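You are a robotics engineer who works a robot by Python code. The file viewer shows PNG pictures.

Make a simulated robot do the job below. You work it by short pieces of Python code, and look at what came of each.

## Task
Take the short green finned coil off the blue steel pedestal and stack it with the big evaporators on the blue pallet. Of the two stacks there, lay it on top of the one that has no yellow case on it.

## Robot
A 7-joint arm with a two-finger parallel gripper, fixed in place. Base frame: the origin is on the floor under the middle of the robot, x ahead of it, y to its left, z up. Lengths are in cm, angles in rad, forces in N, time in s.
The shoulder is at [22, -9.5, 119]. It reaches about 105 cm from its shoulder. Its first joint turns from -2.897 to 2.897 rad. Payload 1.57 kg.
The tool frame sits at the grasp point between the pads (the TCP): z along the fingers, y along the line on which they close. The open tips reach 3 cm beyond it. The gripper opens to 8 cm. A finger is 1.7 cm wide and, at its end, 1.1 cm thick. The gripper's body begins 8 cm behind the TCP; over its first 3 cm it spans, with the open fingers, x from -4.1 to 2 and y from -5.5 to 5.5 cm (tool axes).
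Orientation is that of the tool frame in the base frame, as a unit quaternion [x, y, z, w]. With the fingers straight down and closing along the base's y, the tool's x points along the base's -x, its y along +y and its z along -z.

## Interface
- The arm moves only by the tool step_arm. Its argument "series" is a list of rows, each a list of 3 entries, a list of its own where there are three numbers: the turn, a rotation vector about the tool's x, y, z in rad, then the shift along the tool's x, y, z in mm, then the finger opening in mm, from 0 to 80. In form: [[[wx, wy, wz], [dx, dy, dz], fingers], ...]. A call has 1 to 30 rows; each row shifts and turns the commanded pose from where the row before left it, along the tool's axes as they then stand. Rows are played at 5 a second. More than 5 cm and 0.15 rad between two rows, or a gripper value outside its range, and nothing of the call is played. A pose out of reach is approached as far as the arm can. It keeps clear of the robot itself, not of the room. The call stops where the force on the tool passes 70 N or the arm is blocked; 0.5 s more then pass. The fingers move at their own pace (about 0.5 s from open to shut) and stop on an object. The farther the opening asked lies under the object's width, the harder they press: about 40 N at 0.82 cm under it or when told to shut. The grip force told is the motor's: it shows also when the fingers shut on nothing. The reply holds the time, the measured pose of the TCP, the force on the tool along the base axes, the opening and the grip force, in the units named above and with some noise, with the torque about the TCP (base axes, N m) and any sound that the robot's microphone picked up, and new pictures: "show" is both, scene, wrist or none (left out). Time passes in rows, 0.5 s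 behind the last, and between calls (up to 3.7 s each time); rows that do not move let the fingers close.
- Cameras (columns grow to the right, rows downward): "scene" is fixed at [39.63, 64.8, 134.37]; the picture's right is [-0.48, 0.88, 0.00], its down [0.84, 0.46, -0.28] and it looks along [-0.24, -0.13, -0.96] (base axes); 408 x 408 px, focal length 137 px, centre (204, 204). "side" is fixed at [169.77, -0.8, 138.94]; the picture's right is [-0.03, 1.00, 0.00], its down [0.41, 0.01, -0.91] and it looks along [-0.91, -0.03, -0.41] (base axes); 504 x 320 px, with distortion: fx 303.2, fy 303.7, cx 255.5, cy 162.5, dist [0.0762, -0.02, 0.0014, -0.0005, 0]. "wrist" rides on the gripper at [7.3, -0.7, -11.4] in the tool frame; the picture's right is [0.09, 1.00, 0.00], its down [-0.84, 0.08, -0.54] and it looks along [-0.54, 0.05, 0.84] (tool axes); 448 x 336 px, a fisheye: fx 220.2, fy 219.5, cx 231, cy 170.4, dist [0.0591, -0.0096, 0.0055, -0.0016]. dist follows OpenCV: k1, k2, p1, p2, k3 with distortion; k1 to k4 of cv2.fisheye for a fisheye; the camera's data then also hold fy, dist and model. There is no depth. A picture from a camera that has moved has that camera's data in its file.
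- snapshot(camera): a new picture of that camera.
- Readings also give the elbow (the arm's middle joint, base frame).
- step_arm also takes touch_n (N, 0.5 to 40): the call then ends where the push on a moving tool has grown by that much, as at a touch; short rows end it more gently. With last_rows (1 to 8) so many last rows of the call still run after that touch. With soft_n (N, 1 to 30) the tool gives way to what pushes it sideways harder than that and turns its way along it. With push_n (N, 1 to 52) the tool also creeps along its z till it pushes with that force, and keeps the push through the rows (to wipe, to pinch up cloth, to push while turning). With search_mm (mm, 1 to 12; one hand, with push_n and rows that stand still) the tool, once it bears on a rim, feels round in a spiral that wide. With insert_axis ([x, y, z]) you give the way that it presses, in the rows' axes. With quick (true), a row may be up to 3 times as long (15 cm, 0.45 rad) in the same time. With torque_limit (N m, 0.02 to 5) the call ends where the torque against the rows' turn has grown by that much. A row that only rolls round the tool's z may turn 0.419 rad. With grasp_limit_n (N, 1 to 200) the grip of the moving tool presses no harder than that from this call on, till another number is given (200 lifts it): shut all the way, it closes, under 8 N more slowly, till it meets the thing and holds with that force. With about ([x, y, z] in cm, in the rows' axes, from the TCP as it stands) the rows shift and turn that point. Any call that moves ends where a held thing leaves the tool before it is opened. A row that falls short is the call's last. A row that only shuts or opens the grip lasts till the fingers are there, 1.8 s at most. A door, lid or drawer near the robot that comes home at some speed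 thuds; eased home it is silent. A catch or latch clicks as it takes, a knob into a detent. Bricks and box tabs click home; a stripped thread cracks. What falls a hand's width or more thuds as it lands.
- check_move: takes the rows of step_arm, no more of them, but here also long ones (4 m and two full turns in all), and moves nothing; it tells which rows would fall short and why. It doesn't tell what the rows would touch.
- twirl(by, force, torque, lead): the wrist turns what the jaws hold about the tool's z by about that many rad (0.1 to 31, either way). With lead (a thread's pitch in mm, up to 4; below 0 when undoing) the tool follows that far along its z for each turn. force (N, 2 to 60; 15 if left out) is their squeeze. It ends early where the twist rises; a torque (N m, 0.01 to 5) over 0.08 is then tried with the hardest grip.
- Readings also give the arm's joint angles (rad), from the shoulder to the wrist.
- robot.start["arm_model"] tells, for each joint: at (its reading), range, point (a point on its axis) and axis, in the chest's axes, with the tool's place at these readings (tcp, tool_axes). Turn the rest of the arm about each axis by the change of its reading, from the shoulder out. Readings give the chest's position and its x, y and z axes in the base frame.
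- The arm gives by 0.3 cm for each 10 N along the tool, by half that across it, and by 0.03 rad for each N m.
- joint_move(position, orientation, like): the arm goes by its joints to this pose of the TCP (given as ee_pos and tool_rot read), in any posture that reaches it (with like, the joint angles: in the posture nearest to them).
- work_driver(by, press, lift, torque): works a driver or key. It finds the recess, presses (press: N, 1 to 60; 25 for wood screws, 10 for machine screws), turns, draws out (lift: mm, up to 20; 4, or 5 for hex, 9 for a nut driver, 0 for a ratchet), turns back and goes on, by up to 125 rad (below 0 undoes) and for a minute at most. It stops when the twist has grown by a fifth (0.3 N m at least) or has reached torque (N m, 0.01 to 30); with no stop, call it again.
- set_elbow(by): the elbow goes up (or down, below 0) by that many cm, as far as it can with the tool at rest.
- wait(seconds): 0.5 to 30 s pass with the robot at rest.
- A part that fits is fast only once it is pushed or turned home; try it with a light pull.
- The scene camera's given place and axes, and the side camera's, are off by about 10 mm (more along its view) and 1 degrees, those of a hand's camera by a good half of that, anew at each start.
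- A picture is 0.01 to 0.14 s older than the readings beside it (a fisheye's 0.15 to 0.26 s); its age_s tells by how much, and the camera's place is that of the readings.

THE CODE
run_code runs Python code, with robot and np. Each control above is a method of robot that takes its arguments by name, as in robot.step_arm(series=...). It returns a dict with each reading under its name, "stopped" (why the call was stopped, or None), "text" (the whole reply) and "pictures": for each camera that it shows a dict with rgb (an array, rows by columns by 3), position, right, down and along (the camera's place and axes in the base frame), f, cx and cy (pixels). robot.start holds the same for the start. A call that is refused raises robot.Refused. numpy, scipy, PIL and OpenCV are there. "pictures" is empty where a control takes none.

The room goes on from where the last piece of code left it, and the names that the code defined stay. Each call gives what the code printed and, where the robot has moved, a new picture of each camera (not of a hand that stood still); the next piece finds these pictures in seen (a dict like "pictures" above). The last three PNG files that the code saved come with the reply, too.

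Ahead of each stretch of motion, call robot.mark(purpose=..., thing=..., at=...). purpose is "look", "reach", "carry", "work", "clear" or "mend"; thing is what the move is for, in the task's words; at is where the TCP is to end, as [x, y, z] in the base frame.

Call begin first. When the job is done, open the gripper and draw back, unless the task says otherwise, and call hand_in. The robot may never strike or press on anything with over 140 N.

Request:
begin()

```text
The code runs in /workdir/runs/start0.
clock: 0.0
ee_pos: [62.66, 4.17, 93.19]
tool_rot: [0.0, 1.0, 0.0, 0.0]
force: [0.1, -0.1, -0.4]
moment: [0.01, 0.0, 0.04]
grip_width: 8.01
grasp_force: 0.1
joint angles: [-0.356, 0.625, -0.035, 2.248, -0.002, 0.311, 0.175]
elbow: [49.0, 0.45, 151.77]
chest position: [22.12, -0.02, 118.99]
chest axes: [[1.0, 0.0, -0.001], [0.0, 1.0, 0.0002], [0.001, -0.0002, 1.0]]
at 0 s; pictures: scene, wrist, side
```

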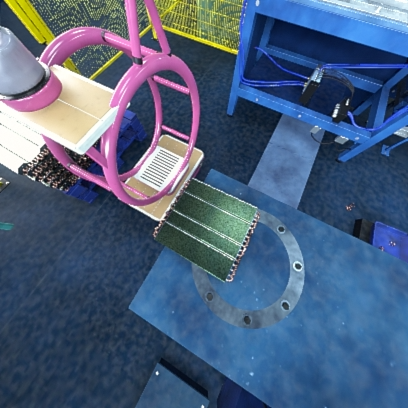

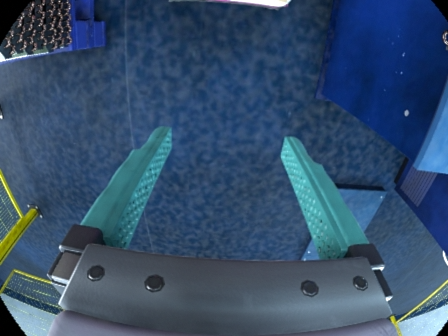

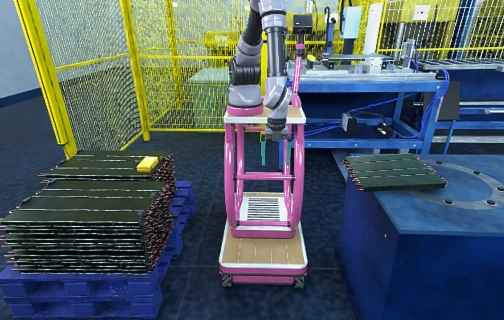

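```python
from PIL import Image
import numpy as np
s=robot.start
print({k:v for k,v in s.items() if k not in('pictures',)})
for k,p in s['pictures'].items():
    print(k,{a:b for a,b in p.items() if a!='rgb'},p['rgb'].shape)
P=s['pictures']
def crop(p,box,sc,name):
    im=Image.fromarray(p['rgb']).crop(box); im=im.resize((im.width*sc,im.height*sc),Image.BICUBIC); im.save(name)
crop(P['side'],(0,130,210,320),5,'a.png')
crop(P['side'],(320,130,504,250),6,'b.png')
crop(P['scene'],(130,150,290,310),6,'c.png')
```

```text
{'stopped': None, 'text': 'clock: 0.0\nee_pos: [62.66, 4.17, 93.19]\ntool_rot: [0.0, 1.0, 0.0, 0.0]\nforce: [0.1, -0.1, -0.4]\nmoment: [0.01, 0.0, 0.04]\ngrip_width: 8.01\ngrasp_force: 0.1\njoint angles: [-0.356, 0.625, -0.035, 2.248, -0.002, 0.311, 0.175]\nelbow: [49.0, 0.45, 151.77]\nchest position: [22.12, -0.02, 118.99]\nchest axes: [[1.0, 0.0, -0.001], [0.0, 1.0, 0.0002], [0.001, -0.0002, 1.0]]', 'clock': 0.0, 'ee_pos': [62.66, 4.17, 93.19], 'tool_rot': [0.0, 1.0, 0.0, 0.0], 'force': [0.1, -0.1, -0.4], 'moment': [0.01, 0.0, 0.04], 'grip_width': 8.01, 'grasp_force': 0.1, 'joint angles': [-0.356, 0.625, -0.035, 2.248, -0.002, 0.311, 0.175], 'elbow': [49.0, 0.45, 151.77], 'chest position': [22.12, -0.02, 118.99], 'chest axes': [[1.0, 0.0, -0.001], [0.0, 1.0, 0.0002], [0.001, -0.0002, 1.0]], 'arm_model': {'at': [-0.35675, 0.6257, -0.0356, 2.24764, -0.00175, 0.31084, 0.17541], 'range': [[-2.86234, 2.86234], [-1.46608, 2.05949], [-2.56563, 2.56563], [0.03491, 2.56563], [-2.86234, 2.86234], [-2.86234, 2.86234], [-3.00197, 3.00197]], 'point': [[-0.1, -9.48, -14.93], [-0.12, -9.48, 0.07], [7.03, -6.81, 10.65], [26.83, 0.43, 32.95], [33.72, 2.53, 22.14], [40.49, 4.26, -3.11], [40.5, 4.26, -10.11]], 'axis': [[0.001, -0.0002, -1.0], [-0.3492, 0.9371, -0.0005], [0.548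, 0.2046, 0.8111], [-0.3219, 0.9465, -0.0214], [0.2587, 0.0662, -0.9637], [-0.1507, 0.8523, -0.5009], [0.0015, -0.0006, -1.0]], 'slides': [False, False, False, False, False, False, False], 'tcp': [40.53, 4.25, -25.61], 'tool_axes': [[-1.0, -0.0005, -0.0015], [-0.0005, 1.0, -0.0006], [0.0015, -0.0006, -1.0]]}}
scene {'position': array([ 39.63,  64.8 , 134.37]), 'right': array([-0.4766,  0.8791,  0.    ]), 'down': array([ 0.8447,  0.458 , -0.2768]), 'along': array([-0.2434, -0.132 , -0.9609]), 'f': 136.7, 'cx': 204.0, 'cy': 204.0, 'age_s': 0.017} (408, 408, 3)
wrist {'position': array([ 55.26,   3.66, 104.59]), 'right': array([-0.0913,  0.9958, -0.0011]), 'down': array([0.8367, 0.0774, 0.5421]), 'along': array([ 0.5399,  0.0485, -0.8403]), 'f': 220.2, 'cx': 231.0, 'cy': 170.4, 'fy': 219.5, 'dist': array([ 0.0591, -0.0096,  0.0055, -0.0016]), 'model': 'fisheye', 'age_s': 0.229} (336, 448, 3)
side {'position': array([169.77,  -0.8 , 138.94]), 'right': array([-0.0309,  0.9995,  0.    ]), 'down': array([ 0.4128,  0.0128, -0.9107]), 'along': array([-0.9103, -0.0282, -0.413 ]), 'f': 303.2, 'cx': 255.5, 'cy': 162.5, 'fy': 303.7, 'dist': array([ 0.0762, -0.02  ,  0.0014, -0.0005,  0.    ]), 'model': 'radial', 'age_s': 0.042} (320, 504, 3)
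at 0 s; pictures: a.png, b.png, c.png
```

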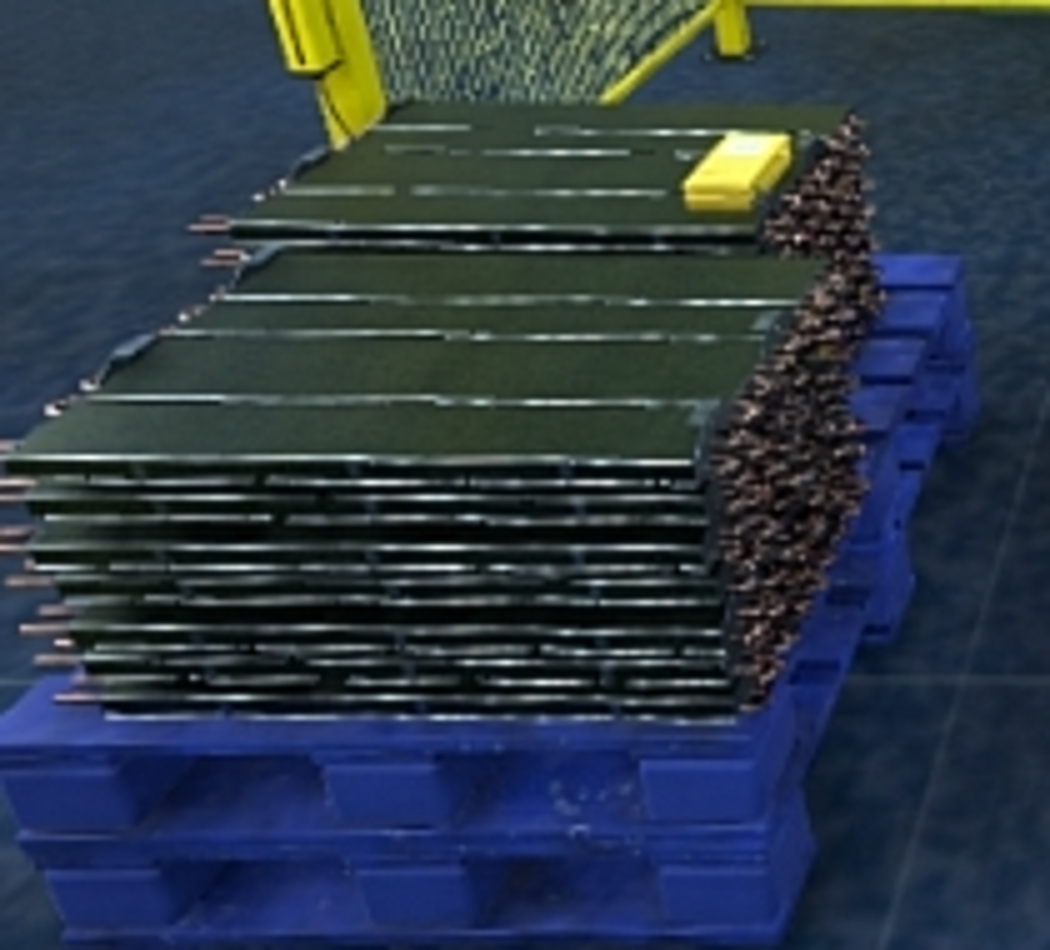

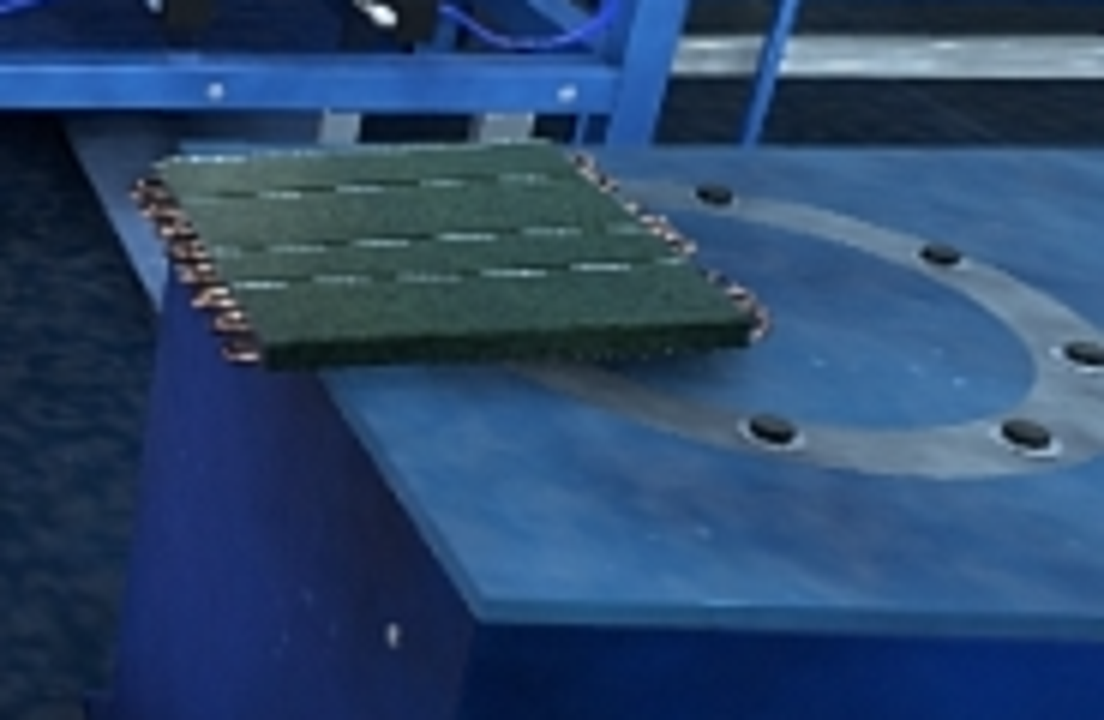

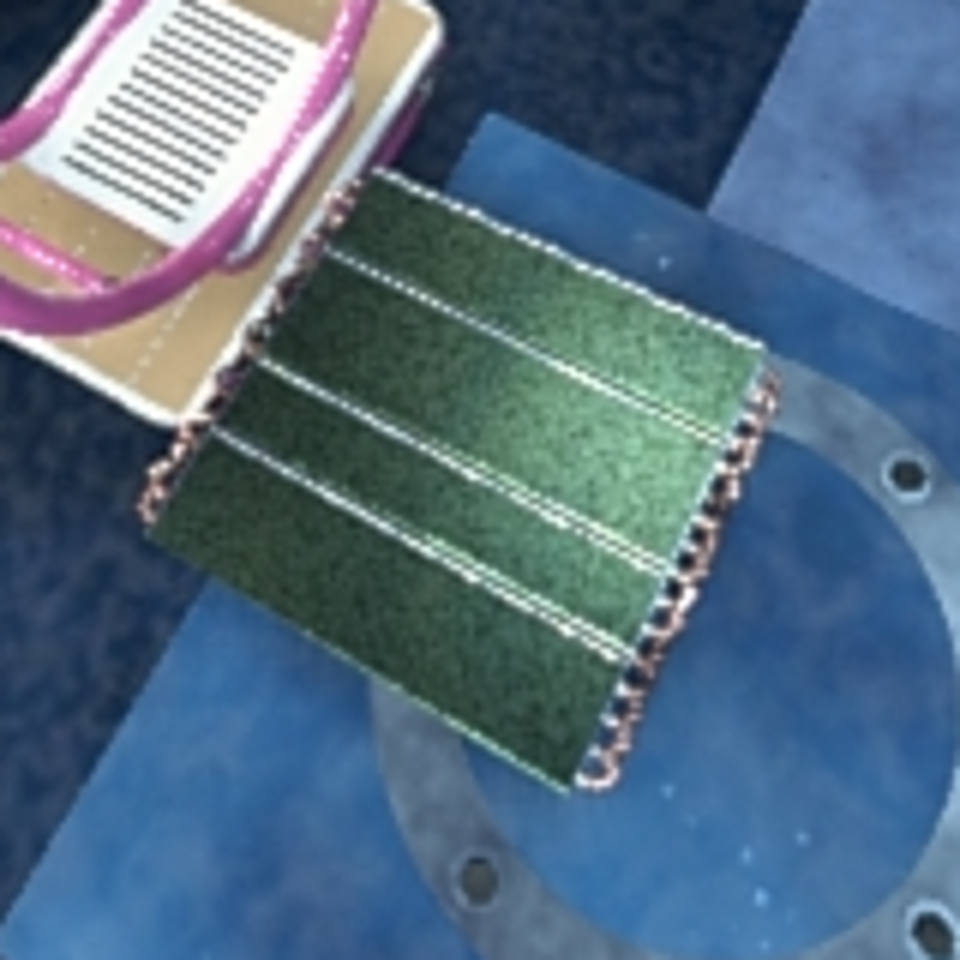

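```python
import cv2
from scipy.spatial.transform import Rotation as R
def ray(p,u,v):
    K=np.array([[p['f'],0,p['cx']],[0,p.get('fy',p['f']),p['cy']],[0,0,1.]])
    pt=np.array([[[u,v]]],float)
    if p.get('model')=='fisheye': n=cv2.fisheye.undistortPoints(pt,K,np.array(p['dist'],float))[0,0]
    elif 'dist' in p: n=cv2.undistortPoints(pt,K,np.array(p['dist'],float))[0,0]
    else: n=[(u-p['cx'])/p['f'],(v-p['cy'])/p['f']]
    d=n[0]*np.array(p['right'])+n[1]*np.array(p['down'])+np.array(p['along'])
    return np.array(p['position'],float),d/np.linalg.norm(d)
def proj(p,X):
    X=np.atleast_2d(X).astype(float)-p['position']
    c=np.stack([X@p['right'],X@p['down'],X@p['along']],1)
    K=np.array([[p['f'],0,p['cx']],[0,p.get('fy',p['f']),p['cy']],[0,0,1.]])
    if p.get('model')=='fisheye':
        r=np.hypot(c[:,0],c[:,1]);th=np.arctan2(r,c[:,2]);k=p['dist']
        td=th*(1+k[0]*th**2+k[1]*th**4+k[2]*th**6+k[3]*th**8)
        return np.stack([K[0,0]*td*c[:,0]/r+K[0,2],K[1,1]*td*c[:,1]/r+K[1,2]],1)
    return cv2.projectPoints(c,np.zeros(3),np.zeros(3),K,np.array(p.get('dist',np.zeros(5)),float))[0][:,0]
def tri(rs):
    A=np.zeros((3,3));b=np.zeros(3)
    for o,d in rs:
        M=np.eye(3)-np.outer(d,d);A+=M;b+=M@o
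    X=np.linalg.solve(A,b)
    return X.round(1),[round(float(np.linalg.norm(np.cross(X-o,d))),2) for o,d in rs]
def onz(r,z):
    o,d=r;return (o+d*(z-o[2])/d[2]).round(1)
sd=lambda x,y:ray(P['side'],320+x/6-.5,130+y/6-.5)
sc=lambda x,y:ray(P['scene'],130+x/6-.5,150+y/6-.5)
for n,a,b in [('coil +x-y',(265,348),(148,533)),('coil +x+y',(752,320),(570,793)),('coil -x+y',(555,142),(765,348)),('coil -x-y',(160,162),(372,170)),
  ('ped -x-y',(185,143),(490,113)),('bolt1',(772,428),(478,878)),('bolt',(714,193),(908,474))]:
    print(n,tri([sd(*a),sc(*b)]))
print('ped +x-y',tri([sd(480,600),ray(P['scene'],129,308)]))
crop(P['scene'],(0,80,140,240),6,'a.png')
crop(P['side'],(200,0,330,300),4,'b.png')
crop(P['wrist'],(0,0,448,336),3,'c.png')
```

```text
coil +x-y (array([48.1, 44.2, 72.1]), [0.26, 0.26])
coil +x+y (array([48.1, 78.1, 75.3]), [0.46, 0.46])
coil -x+y (array([14.8, 78.2, 75.3]), [0.03, 0.03])
coil -x-y (array([15. , 44.2, 72.9]), [0.25, 0.25])
ped -x-y (array([ 4.1, 49.6, 70.2]), [0.37, 0.37])
bolt1 (array([56.3, 76. , 71.2]), [0.33, 0.33])
bolt (array([17.1, 91.9, 71.6]), [0.49, 0.49])
ped +x-y (array([75.6, 49.6, 70. ]), [0.67, 0.67])
at 0 s; pictures: a.png, b.png, c.png
```

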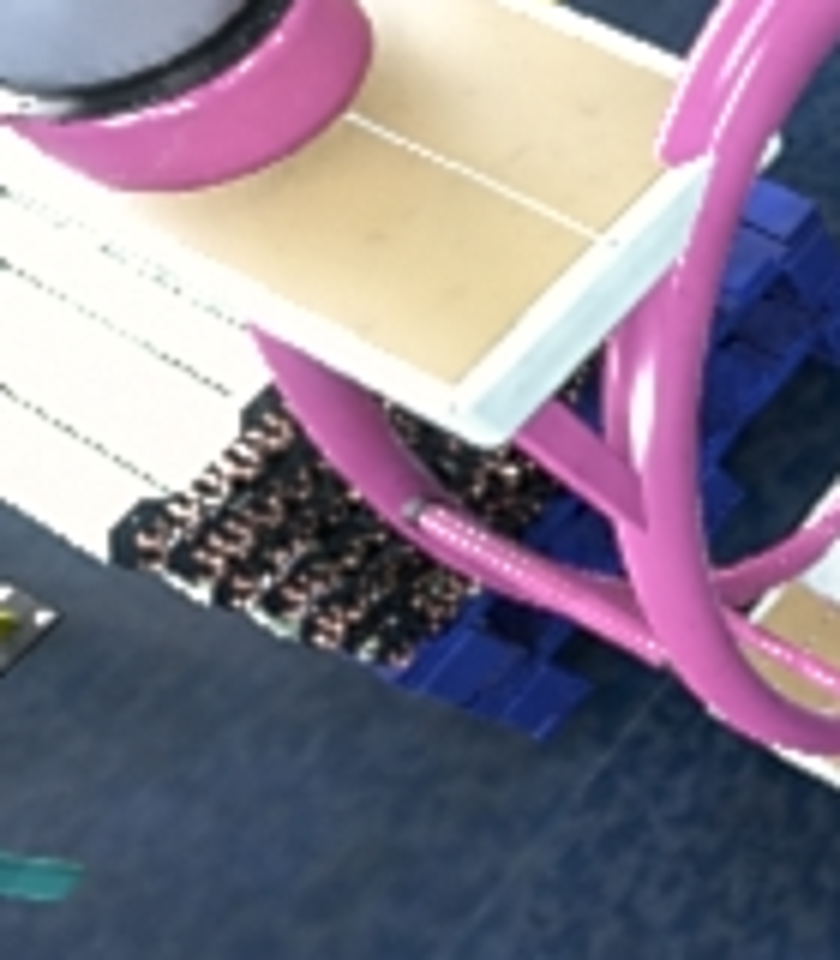

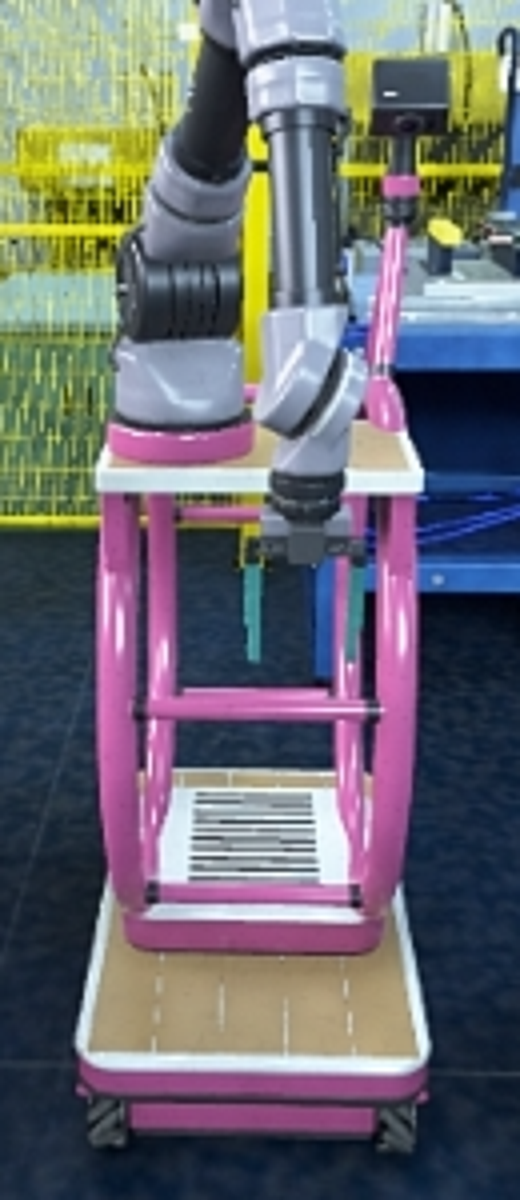

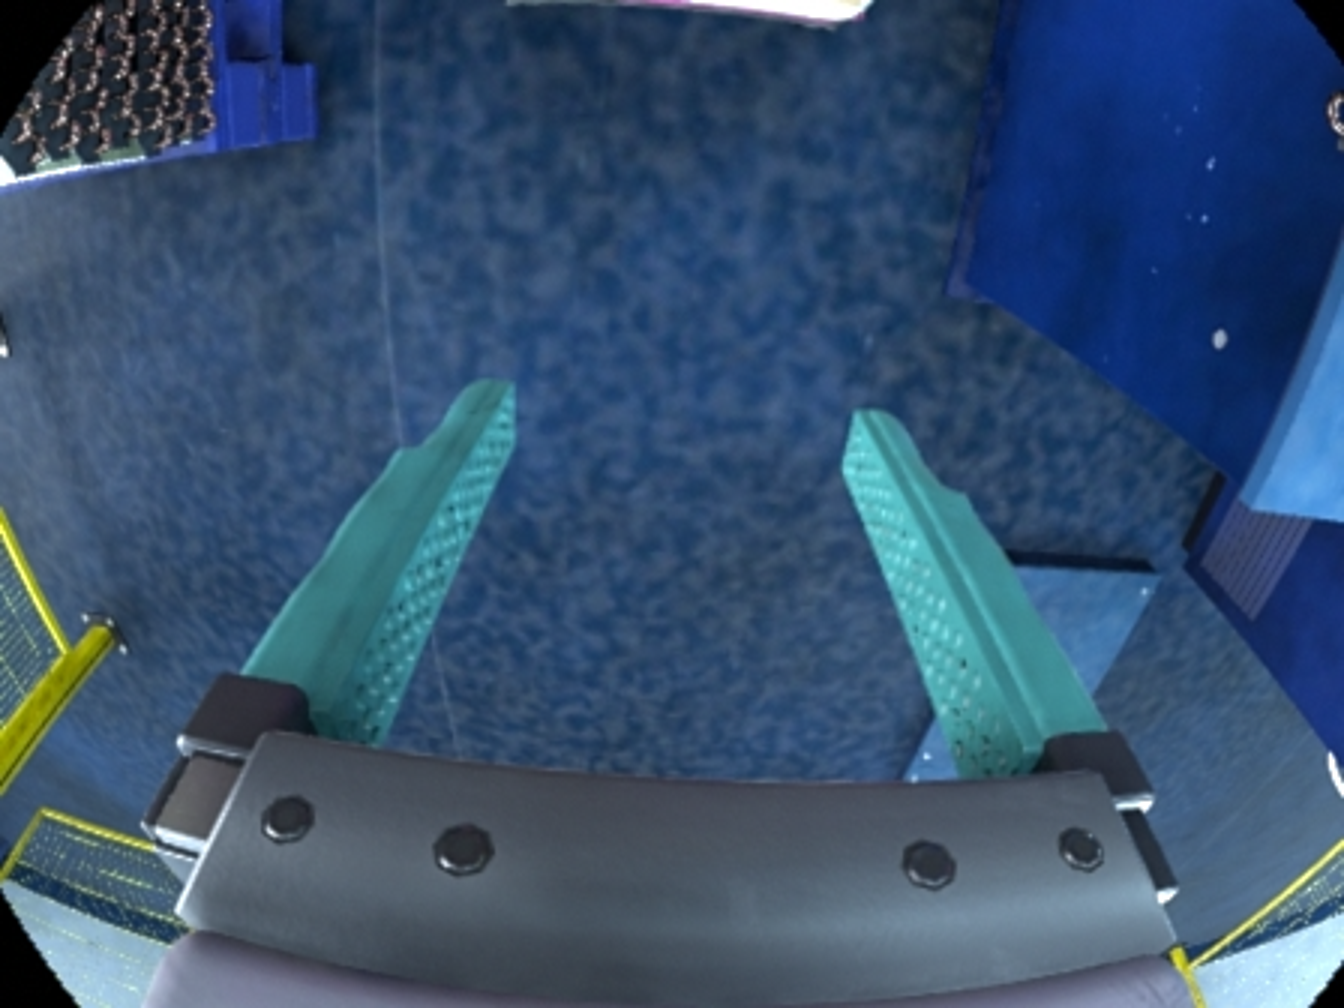

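```python
def avg(cam,n=6):
    ims=[]
    for i in range(n):
        r=robot.snapshot(camera=cam); p=r['pictures'][cam]; ims.append(p['rgb'].astype(float))
    p=dict(p);p['rgb']=np.mean(ims,0).round().astype(np.uint8);return p
A={c:avg(c) for c in ('side','scene','wrist')}
def cropg(p,box,sc,name,g=1.0,pts=None):
    a=(255*(p['rgb']/255.)**g).astype(np.uint8)
    im=Image.fromarray(a).crop(box); im=im.resize((im.width*sc,im.height*sc),Image.BICUBIC)
    if pts is not None:
        from PIL import ImageDraw
        d=ImageDraw.Draw(im)
        for L in pts:
            uv=(proj(p,np.array(L))+.5-np.array(box[:2]))*sc
            if len(uv)>1:d.line([tuple(x) for x in uv],fill=(255,0,0),width=1)
            else: d.ellipse([uv[0,0]-3,uv[0,1]-3,uv[0,0]+3,uv[0,1]+3],outline=(255,0,0))
    im.save(name)
cropg(A['side'],(110,140,200,290),8,'a.png',.7)
cropg(A['side'],(335,145,455,205),11,'b.png',.7)
cropg(A['scene'],(0,110,100,200),10,'c.png',.8)
S=lambda u,v:ray(A['side'],u-.5,v-.5)
C=lambda u,v:ray(A['scene'],u-.5,v-.5)
W=lambda u,v:ray(A['wrist'],u-.5,v-.5)
print('stack corner',tri([S(140,222),C(110/6,80+565/6)]))
print('table corner',tri([S(200+422/4,478/4),C(462/6,80+412/6)]))
print('finger tip',tri([S(200+355/4,660/4),C(80/6,80+880/6)]))
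print(proj(A['side'],[[62.66,4.17-4.55,90.19],[62.66,4.17+4.55,90.19]]),proj(A['scene'],[[62.66,4.17+4.55,90.19]]))
print('ped corner',tri([sd(480,600),ray(P['scene'],129,308),W(1253/3,508/3)]))
```

```text
stack corner (array([ 58. , -55.7,  58.7]), [0.1, 0.1])
table corner (array([33.7, 17.8, 99.4]), [0.04, 0.04])
finger tip (array([64.1,  8.5, 90.4]), [0.01, 0.01])
[[265.11383523 162.98325957]
 [288.65603044 163.29097836]] [[ 17.78975109 222.52903319]]
ped corner (array([74.6, 49.9, 69.6]), [0.49, 1.41, 1.2])
at 0 s; pictures: a.png, b.png, c.png
```

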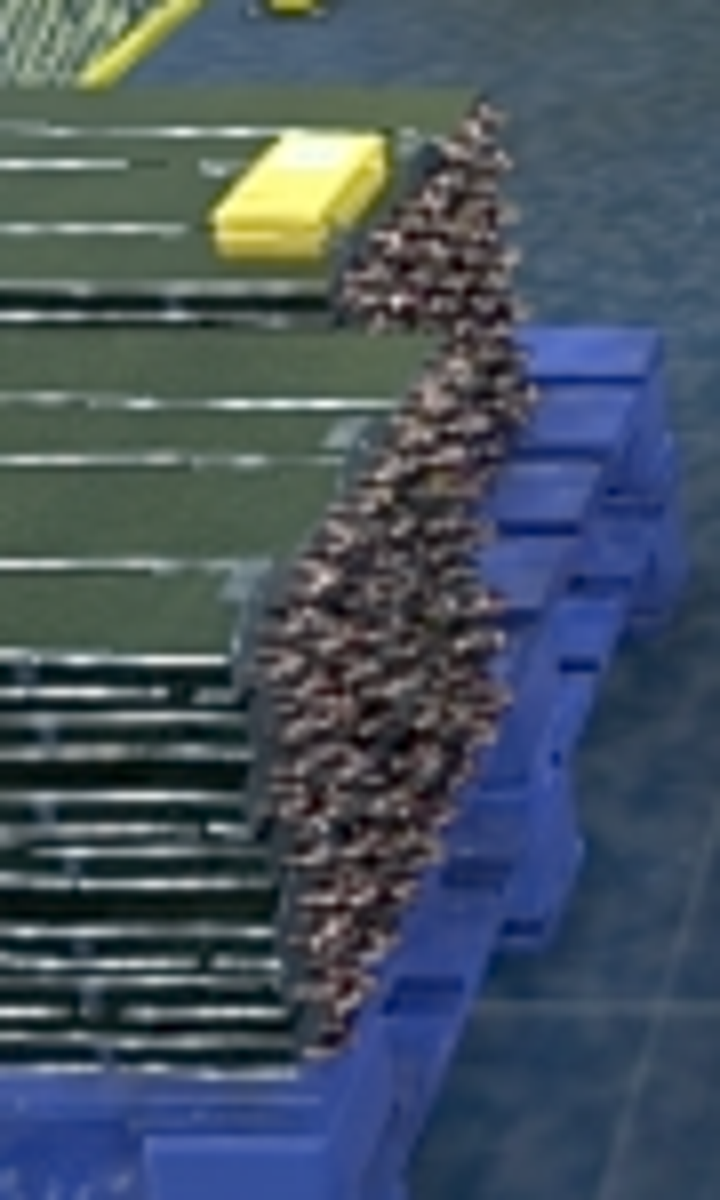

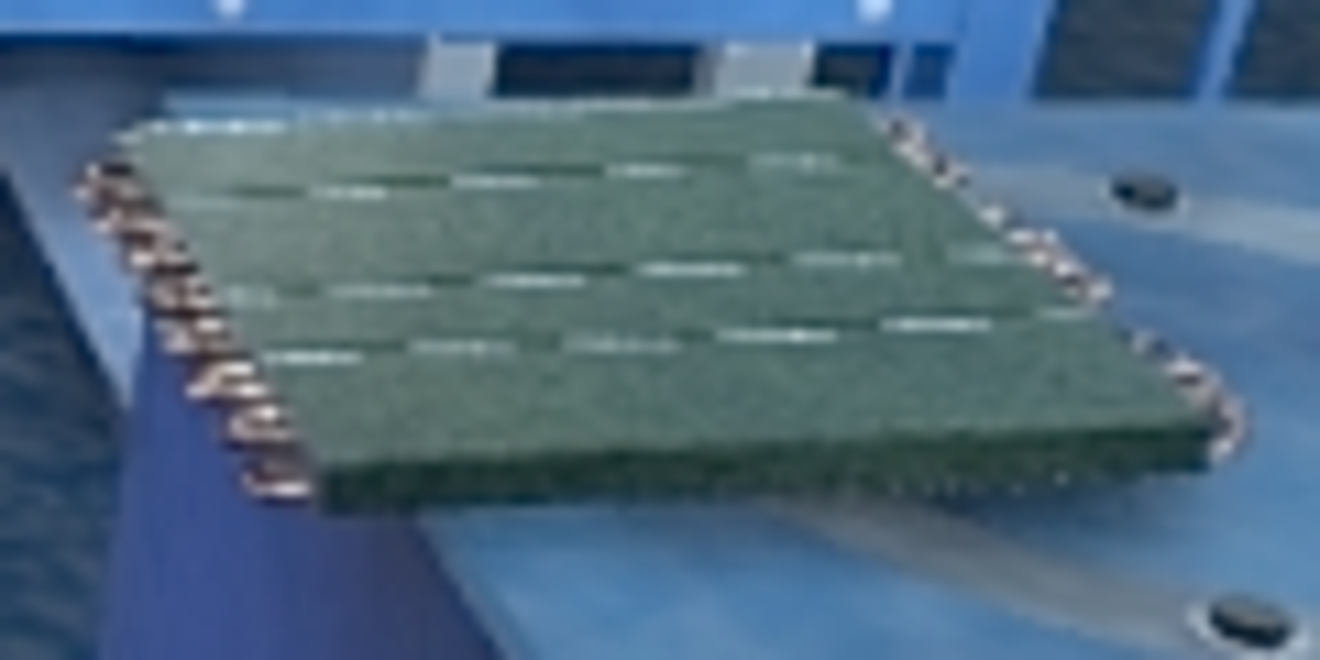

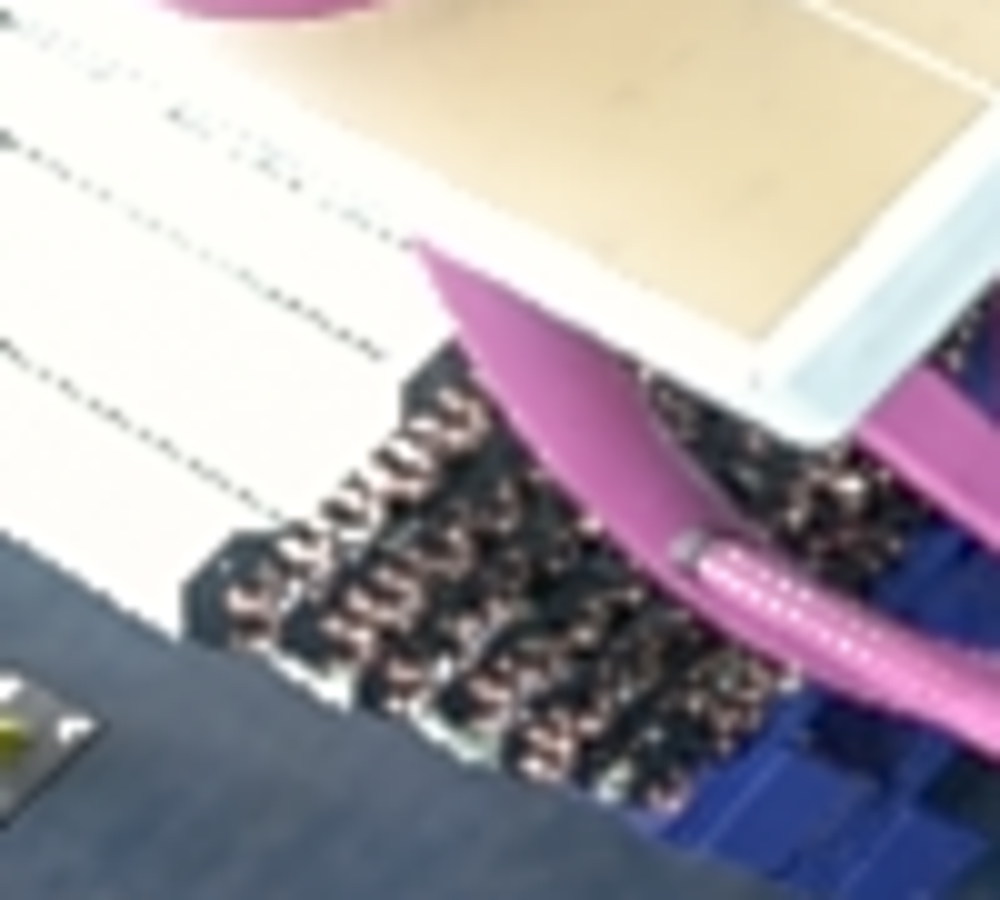

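```python
print('corner',tri([S(110+235/8,140+655/8),C(18.2,110+63.8)]))
for z in (57,58.5,60):
  print(z,[onz(S(u,v),z) for u,v in [(139.4,221.9),(1,222),(166,182),(55,180)]])
for z in (58.5,62,64):
  print(z,[onz(S(u,v),z) for u,v in [(152,176),(46,175),(171,151.5),(78,150)]])
print('ear1',tri([S(110+228/8,140+590/8),C(18.5,110+58.5)]),tri([S(110+240/8,140+562/8),C(23.5,110+53.2)]))
print('ear2',tri([S(110+330/8,140+435/8),C(40.3,110+38.5)]))
print('bar',tri([S(200+383/4,710/4),C(68,110+54.5)]))
M=s['arm_model']; CH=np.array(s['chest position']); CA=np.array(s['chest axes']).T
q0=np.array(M['at']);PT=np.array(M['point']);AX=np.array(M['axis']);RG=np.array(M['range'])
def fk(q):
    Rm=np.eye(3);t=np.zeros(3);pts=[];axs=[]
    for i in range(7):
        pts.append(Rm@PT[i]+t);axs.append(Rm@AX[i])
        Ri=R.from_rotvec(AX[i]/np.linalg.norm(AX[i])*(q[i]-q0[i])).as_matrix()
        t=t+Rm@(PT[i]-Ri@PT[i]);Rm=Rm@Ri
    return CH+CA@(Rm@np.array(M['tcp'])+t),CA@Rm@np.array(M['tool_axes']).T,CH+np.array(pts)@CA.T,np.array(axs)@CA.T
print(fk(q0))
cropg(A['side'],(0,140,180,240),7,'a.png',.7)
cropg(A['scene'],(0,0,220,240),5,'b.png',1)
```

```text
corner (array([ 57.8, -56. ,  58.7]), [0.11, 0.11])
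57 [array([ 55.3, -57.3,  57. ]), array([  55.8, -117.8,   57. ]), array([ 16.9, -57. ,  57. ]), array([  15.8, -119.8,   57. ])]
58.5 [array([ 57.4, -56.3,  58.5]), array([  57.9, -115.7,   58.5]), array([ 19.7, -56. ,  58.5]), array([  18.6, -117.7,   58.5])]
60 [array([ 59.5, -55.2,  60. ]), array([  60. , -113.5,   60. ]), array([ 22.5, -54.9,  60. ]), array([  21.4, -115.5,   60. ])]
58.5 [array([ 12.6, -66.2,  58.5]), array([  12.6, -126.5,   58.5]), array([-25.1, -66.1,  58.5]), array([ -25.7, -130.1,   58.5])]
62 [array([ 19.4, -63.4,  62. ]), array([  19.4, -121. ,   62. ]), array([-16.6, -63.2,  62. ]), array([ -17.2, -124.5,   62. ])]
64 [array([ 23.3, -61.8,  64. ]), array([  23.4, -117.9,   64. ]), array([-11.8, -61.6,  64. ]), array([ -12.3, -121.2,   64. ])]
ear1 (array([ 54.8, -57.1,  60.4]), [0.63, 0.63]) (array([ 50.8, -58.1,  59.8]), [0.49, 0.49])
ear2 (array([ 37.9, -57.2,  60.2]), [0.9, 0.9])
bar (array([42.4,  8.9, 81.8]), [8.37, 8.37])
(array([62.62439 ,  4.235122, 93.34032 ]), array([[-1.00000150e+00, -5.00600000e-04,  5.00000000e-04],
       [-4.99700000e-04,  1.00000012e+00, -4.00000000e-04],
       [-5.00100000e-04, -3.99500000e-04, -1.00000162e+00]]), array([[ 22.00507 ,  -9.497014, 104.058204],
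       [ 22.00007 ,  -9.500014, 119.058224],
       [ 29.16065 ,  -6.83213 , 129.631608],
       [ 48.98295 ,   0.40341 , 151.913256],
       [ 55.86214 ,   2.505572, 141.096786],
       [ 62.60689 ,   4.240622, 115.840362],
       [ 62.60989 ,   4.242022, 108.840352]]), array([[ 0.00000000e+00,  0.00000000e+00, -1.00000104e+00],
       [-3.49200500e-01,  9.37100100e-01,  3.66200000e-05],
       [ 5.48811100e-01,  2.04437780e-01,  8.10592920e-01],
       [-3.21921400e-01,  9.46504280e-01, -2.08888000e-02],
       [ 2.57736300e-01,  6.63927400e-02, -9.63945460e-01],
       [-1.51200900e-01,  8.52400180e-01, -5.00578840e-01],
       [ 5.00000000e-04, -4.00000000e-04, -1.00000162e+00]]))
at 0 s; pictures: a.png, b.png
```

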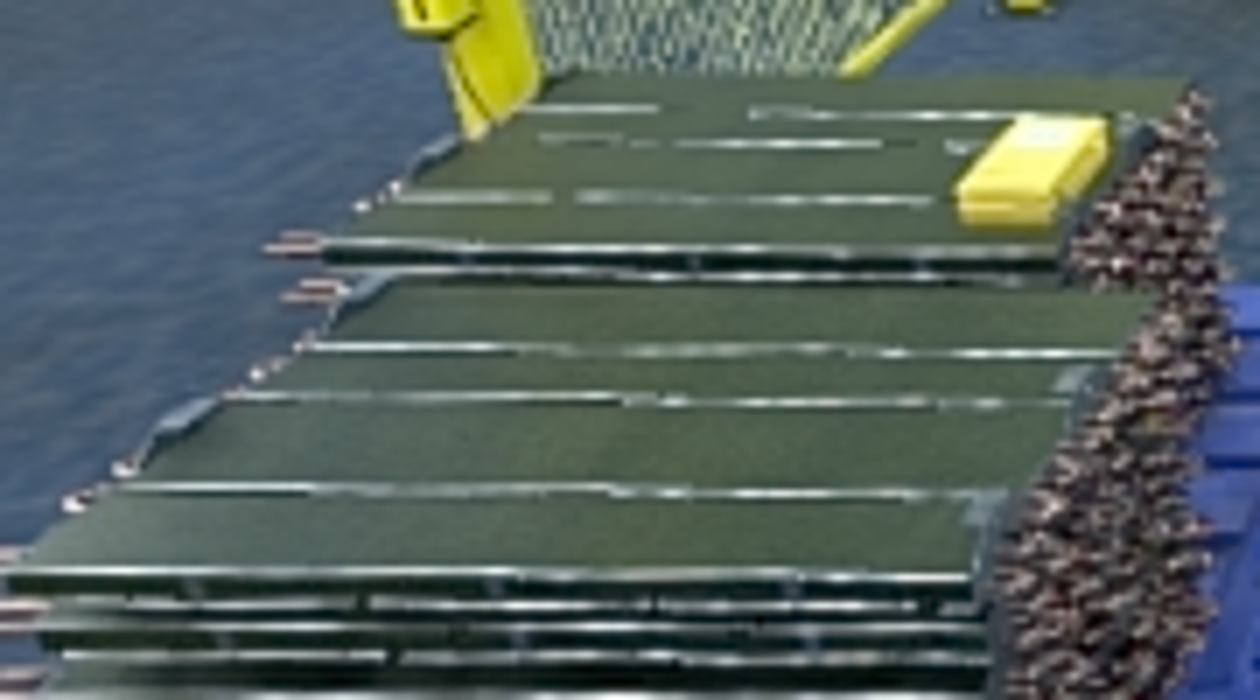

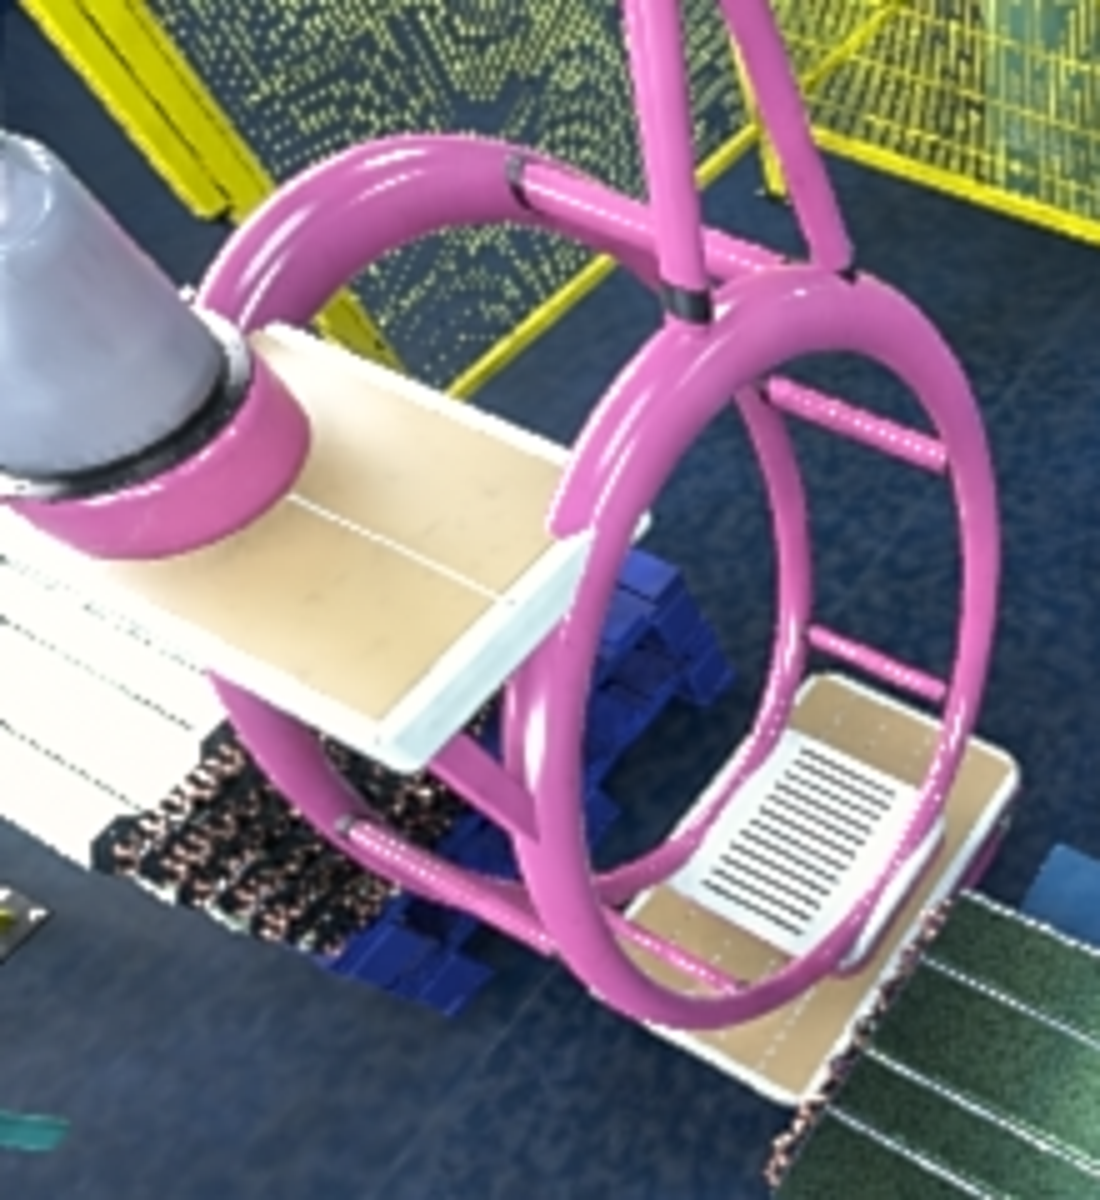

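```python
print('fence post',onz(W(34,212),0),onz(C(1,184),0))
print('floor plate',onz(W(385,191),0),onz(C(160,360),0),'cab',onz(W(395,187),0),onz(W(409,159),0))
print('bar -y end',tri([S(200+135/4,707/4),C(68,110+54.5)]))
from scipy.optimize import least_squares
tilt=np.radians(4.7)
def Rg(yaw,tilt=tilt,up=1):
    R0=np.array([[-up,0,0],[0,0,up],[0,1,0]],float).T
    return R.from_rotvec([tilt,0,0]).as_matrix()@R.from_rotvec([0,0,np.radians(yaw)]).as_matrix()@R0
def ik(p,Rt,qs,w=.02):
    def f(q):
        a,b,_,_=fk(q)
        return np.r_[(a-p)/10,R.from_matrix(b@Rt.T).as_rotvec()*3,w*q[2]]
    r=least_squares(f,np.clip(qs,RG[:,0]+1e-3,RG[:,1]-1e-3),bounds=(RG[:,0],RG[:,1]))
    return r.x,np.linalg.norm(r.fun[:6])
np.set_printoptions(precision=2,suppress=True,linewidth=150)
cur=dict(p=np.array(s['ee_pos']),R=R.from_quat(s['tool_rot']).as_matrix())
def rows_of(poses,start=None):
    p,Rm=(cur['p'],cur['R']) if start is None else start
    out=[]
    for pp,RR,g in poses:
        out.append([R.from_matrix(Rm.T@RR).as_rotvec().tolist(),(Rm.T@(np.array(pp)-p)*10).tolist(),float(g)])
        p,Rm=np.array(pp),RR
    return out
rng=np.random.default_rng(0)
for up in (1,-1):
  for yaw in (10,20,30):
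    p=np.array([31.5+15*np.tan(np.radians(yaw)),46,71.4]);Rt=Rg(yaw,up=up)
    sols=[]
    for i in range(10):
        qs=np.r_[-1,1.5,0,1.7,rng.uniform(-2.5,2.5,3)]
        q,e=ik(p,Rt,qs)
        if e<.01 and not any(np.abs(q-x).max()<.3 for x in sols):sols.append(q)
    print(up,yaw,fk(sols[0])[2][5] if sols else None);[print('   ',x) for x in sols]
    print(robot.check_move(series=rows_of([(p-10*Rt[:,2],Rt,80),(p,Rt,80)]))['text'])
```

```text
fence post [ 182. -161.    0.] [  89.2 -155.8    0. ]
floor plate [129.3 119.    0. ] [131.5  75.6   0. ] cab [125.4 126.6   0. ] [102.2 126.4   0. ]
bar -y end (array([ 38.7, -15.8,  72.2]), [0.19, 0.19])
1 10 [38.05 23.91 69.59]
    [-1.78  1.92 -0.56  1.65  1.37 -2.63 -3.  ]
    [-1.12  1.73  0.    1.65  0.22 -2.34  2.28]
    [-1.12  1.73  0.    1.65  1.63  2.34 -2.59]
would fall short: row 1, 2 (row 1: the arm would meet the robot's body; short by 12.5 cm and 0.436 rad; no clear posture reaches the last pose from here; it does with the tool turned by [-0.262, -0.052, 0.0] rad about the base axes)
1 20 [44.65 24.92 69.67]
    [-0.99  1.72  0.    1.55  1.45  2.14 -2.45]
    [-0.99  1.72  0.    1.55 -0.2  -2.14  2.18]
    [-1.72  2.   -0.71  1.55  1.48 -2.86 -2.73]
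would fall short: row 1, 2 (row 1: the arm would meet the robot's body; short by 5.0 cm and 0.192 rad; another posture of the arm reaches the last pose)
1 30 [51.41 26.58 69.81]
    [-0.89  1.73  0.    1.41 -0.54 -2.01  2.2 ]
    [-0.89  1.73  0.    1.41  1.27  2.01 -2.28]
every row is in reach
-1 10 [38.06 23.92 69.59]
    [-1.12  1.73 -0.    1.65  1.63  2.34  0.55]
    [-1.12  1.73  0.    1.65  0.22 -2.34 -0.86]
would fall short: row 1, 2 (row 1: the arm would meet the robot's body; short by 2.6 cm and 0.157 rad; no clear posture reaches the last pose from here; it does with the tool turned by [0.262, 0.052, 0.0] rad about the base axes)
-1 20 [44.66 24.93 69.67]
    [-0.99  1.72  0.    1.55  1.45  2.14  0.69]
    [-0.99  1.72  0.    1.55 -0.2  -2.14 -0.97]
every row is in reach
-1 30 [51.42 26.58 69.81]
    [-0.89  1.73  0.    1.41 -0.54 -2.01 -0.94]
    [-0.89  1.73 -0.    1.41  1.27  2.01  0.87]
every row is in reach
at 0 s; pictures: scene, wrist, side
```

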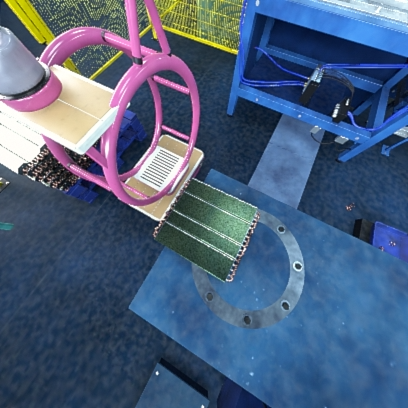

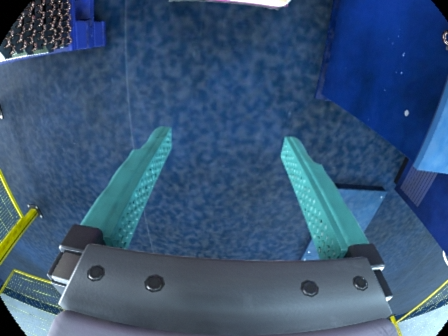

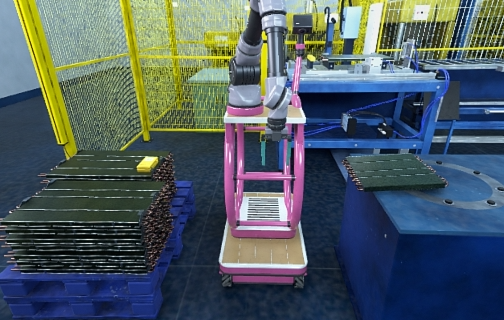

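```python
YAW=20
RG0=Rg(YAW,up=-1); pg=np.array([31.5+15*np.tan(np.radians(YAW)),46,71.4])
pre=pg-11*RG0[:,2]
qpre,e=ik(pre,RG0,np.array([-0.99,1.72,0,1.55,1.45,2.14,.69]));print(pre,qpre,e)
def ease(n,a=.25):
    t=(np.arange(n)+.5)/n;v=np.minimum(1,np.minimum(t,1-t)/a);return np.cumsum(v)/v.sum()
Rx=lambda d:R.from_rotvec([np.radians(d),0,0]).as_matrix()
Ry=lambda d:R.from_rotvec([0,np.radians(d),0]).as_matrix()
Rz=lambda d:R.from_rotvec([0,0,np.radians(d)]).as_matrix()
def reach(ts):
    out=[]
    for t in ts:
        a,b,pts,_=fk(q0+(qpre-q0)*t);out.append((a,R.from_matrix(b).as_matrix(),80))
    out[-1]=(pre,RG0,80);return out
path=reach(ease(28,.2));rows=rows_of(path)
print(np.array([x[0] for x in path[::3]]),max(np.linalg.norm(r[0]) for r in rows),max(np.linalg.norm(r[1]) for r in rows))
print(robot.check_move(series=rows)['text'])
RL=Rg(YAW,0,-1)
full=reach(np.linspace(0,1,9)[1:])+[(pg,RG0,80),(pg+[0,0,8],RG0,80)]
for t in np.linspace(0,1,8)[1:]:
    an=np.radians(56.7+t*(-84.8-56.7));w=np.array([22+41*np.cos(an),-9.5+41*np.sin(an),79]);Rt=Rz(-180*t)@RL
    full.append((w+22.5*Rt[:,2],Rt,80))
RP=Rz(180)@RL
full+=[([33.3,-70,66],Rx(8)@RP,80),([33.3,-68,66],Rx(35)@RP,80),([33.3,-60,66],Rx(40)@RP,80),([33.3,-52,80],Rx(40)@RP,80)]
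print(robot.check_move(series=rows_of(full))['text'])
q=qpre
for a,b,_ in full[8:]:
    q,e=ik(np.array(a),b,q);print(np.array(a),q,round(e,3))
```

```text
[40.72 35.7  70.55] [-0.74  1.76 -0.    1.65  1.17  2.17  0.53] 7.45698547199962e-12
[[62.47  4.31 93.18]
 [60.13  5.59 90.94]
 [54.92  9.04 87.15]
 [49.45 13.77 84.24]
 [44.84 19.18 82.14]
 [41.59 24.75 80.27]
 [39.91 29.84 78.05]
 [39.71 33.71 74.99]
 [40.38 35.45 71.77]
 [40.72 35.7  70.55]] 0.13150538274666018 26.321759492179567
every row is in reach
every row is in reach
[36.96 46.   71.4 ] [-0.99  1.72  0.    1.55  1.45  2.14  0.69] 0.0
[36.96 46.   79.4 ] [-0.99  1.54  0.    1.77  1.43  2.17  0.65] 0.0
[57.2  37.27 79.  ] [-0.64  1.51 -0.    1.8   1.59  2.08  0.74] 0.0
[73.09 21.19 79.  ] [-0.28  1.51 -0.    1.8   1.68  2.1   0.74] 0.0
[81.8  -0.11 79.  ] [ 0.07  1.51 -0.    1.8   1.77  2.11  0.74] 0.0
[ 81.73 -23.48  79.  ] [ 0.42  1.51 -0.    1.8   1.85  2.13  0.75] 0.0
[ 72.64 -45.34  79.  ] [ 0.77  1.51 -0.    1.8   1.94  2.14  0.75] 0.0
[ 55.7  -62.24  79.  ] [ 1.13  1.51 -0.    1.8   2.03  2.15  0.76] 0.0
[ 33.41 -71.47  79.  ] [ 1.48  1.51 -0.    1.8   2.13  2.16  0.77] 0.0
[ 33.3 -70.   66. ] [ 1.48  1.74 -0.    1.57  2.24  1.95  0.94] 0.0
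[ 33.3 -68.   66. ] [1.48 1.53 0.   1.78 2.45 1.37 1.36] 0.0
[ 33.3 -60.   66. ] [1.47 1.52 0.   1.97 2.43 1.48 1.3 ] 0.0
[ 33.3 -52.   80. ] [1.44 1.25 0.   2.42 2.37 1.72 1.17] 0.0
at 0 s; pictures: scene, wrist, side
```

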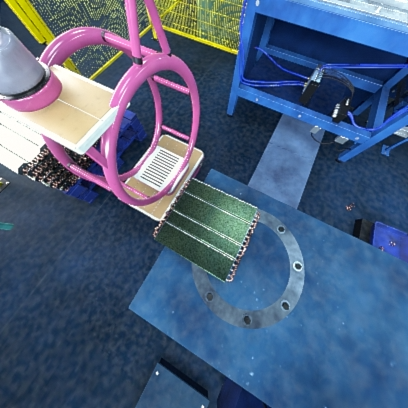

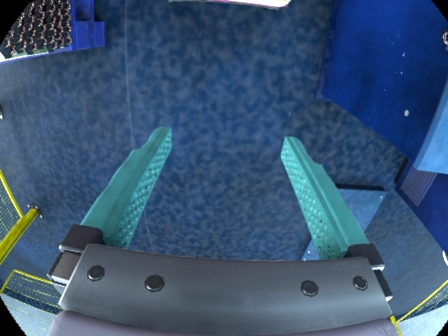

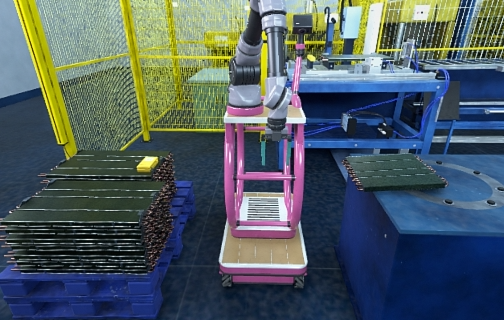

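```python
ts=ease(28,.2);path=[(a+np.array([6*np.sin(np.pi*t),0,0]),b,g) for (a,b,g),t in zip(reach(ts),ts)]
def go(poses,**k):
    r=robot.step_arm(series=rows_of(poses),**k)
    if r['stopped']: cur['p']=np.array(r['ee_pos']);cur['R']=R.from_quat(r['tool_rot']).as_matrix()
    else: cur['p']=np.array(poses[-1][0],float);cur['R']=poses[-1][1]
    print(r['text']);print('cmd',cur['p'],'rot err',R.from_matrix(R.from_quat(r['tool_rot']).as_matrix()@cur['R'].T).as_rotvec(degrees=True));return r
c=robot.check_move(series=rows_of(path))['text'];print(c)
if c.startswith('every'):
    robot.mark(purpose='reach',thing='short green finned coil',at=pre.tolist())
    r=go(path)
    B={c:avg(c,4) for c in ('side','scene','wrist')}
    cropg(B['wrist'],(0,0,448,336),3,'a.png',.8)
    cropg(B['scene'],(110,160,230,280),8,'b.png',.9)
    cropg(B['side'],(270,140,400,230),8,'c.png',.8)
```

```text
every row is in reach
clock: 6.7
ee_pos: [40.55, 35.75, 70.66]
tool_rot: [-0.667, -0.129, 0.117, 0.725]
force: [-0.1, 0.3, 0.4]
moment: [0.01, 0.01, -0.03]
grip_width: 8.01
grasp_force: 0.1
joint angles: [-0.288, 1.838, 0.375, 1.66, 1.087, 1.482, 0.782]
elbow: [60.75, 3.69, 103.73]
joints allow a turn about the tool's z of: [2.443, -2.618]
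chest position: [22.11, 0.0, 118.99]
chest axes: [[1.0, 0.0, -0.001], [0.0, 1.0, 0.0], [0.001, 0.0, 1.0]]
cmd [40.72 35.7  70.55] rot err [ 0.1  -0.14  0.04]
at 7 s; pictures: scene, wrist, side, a.png, b.png, c.png
```

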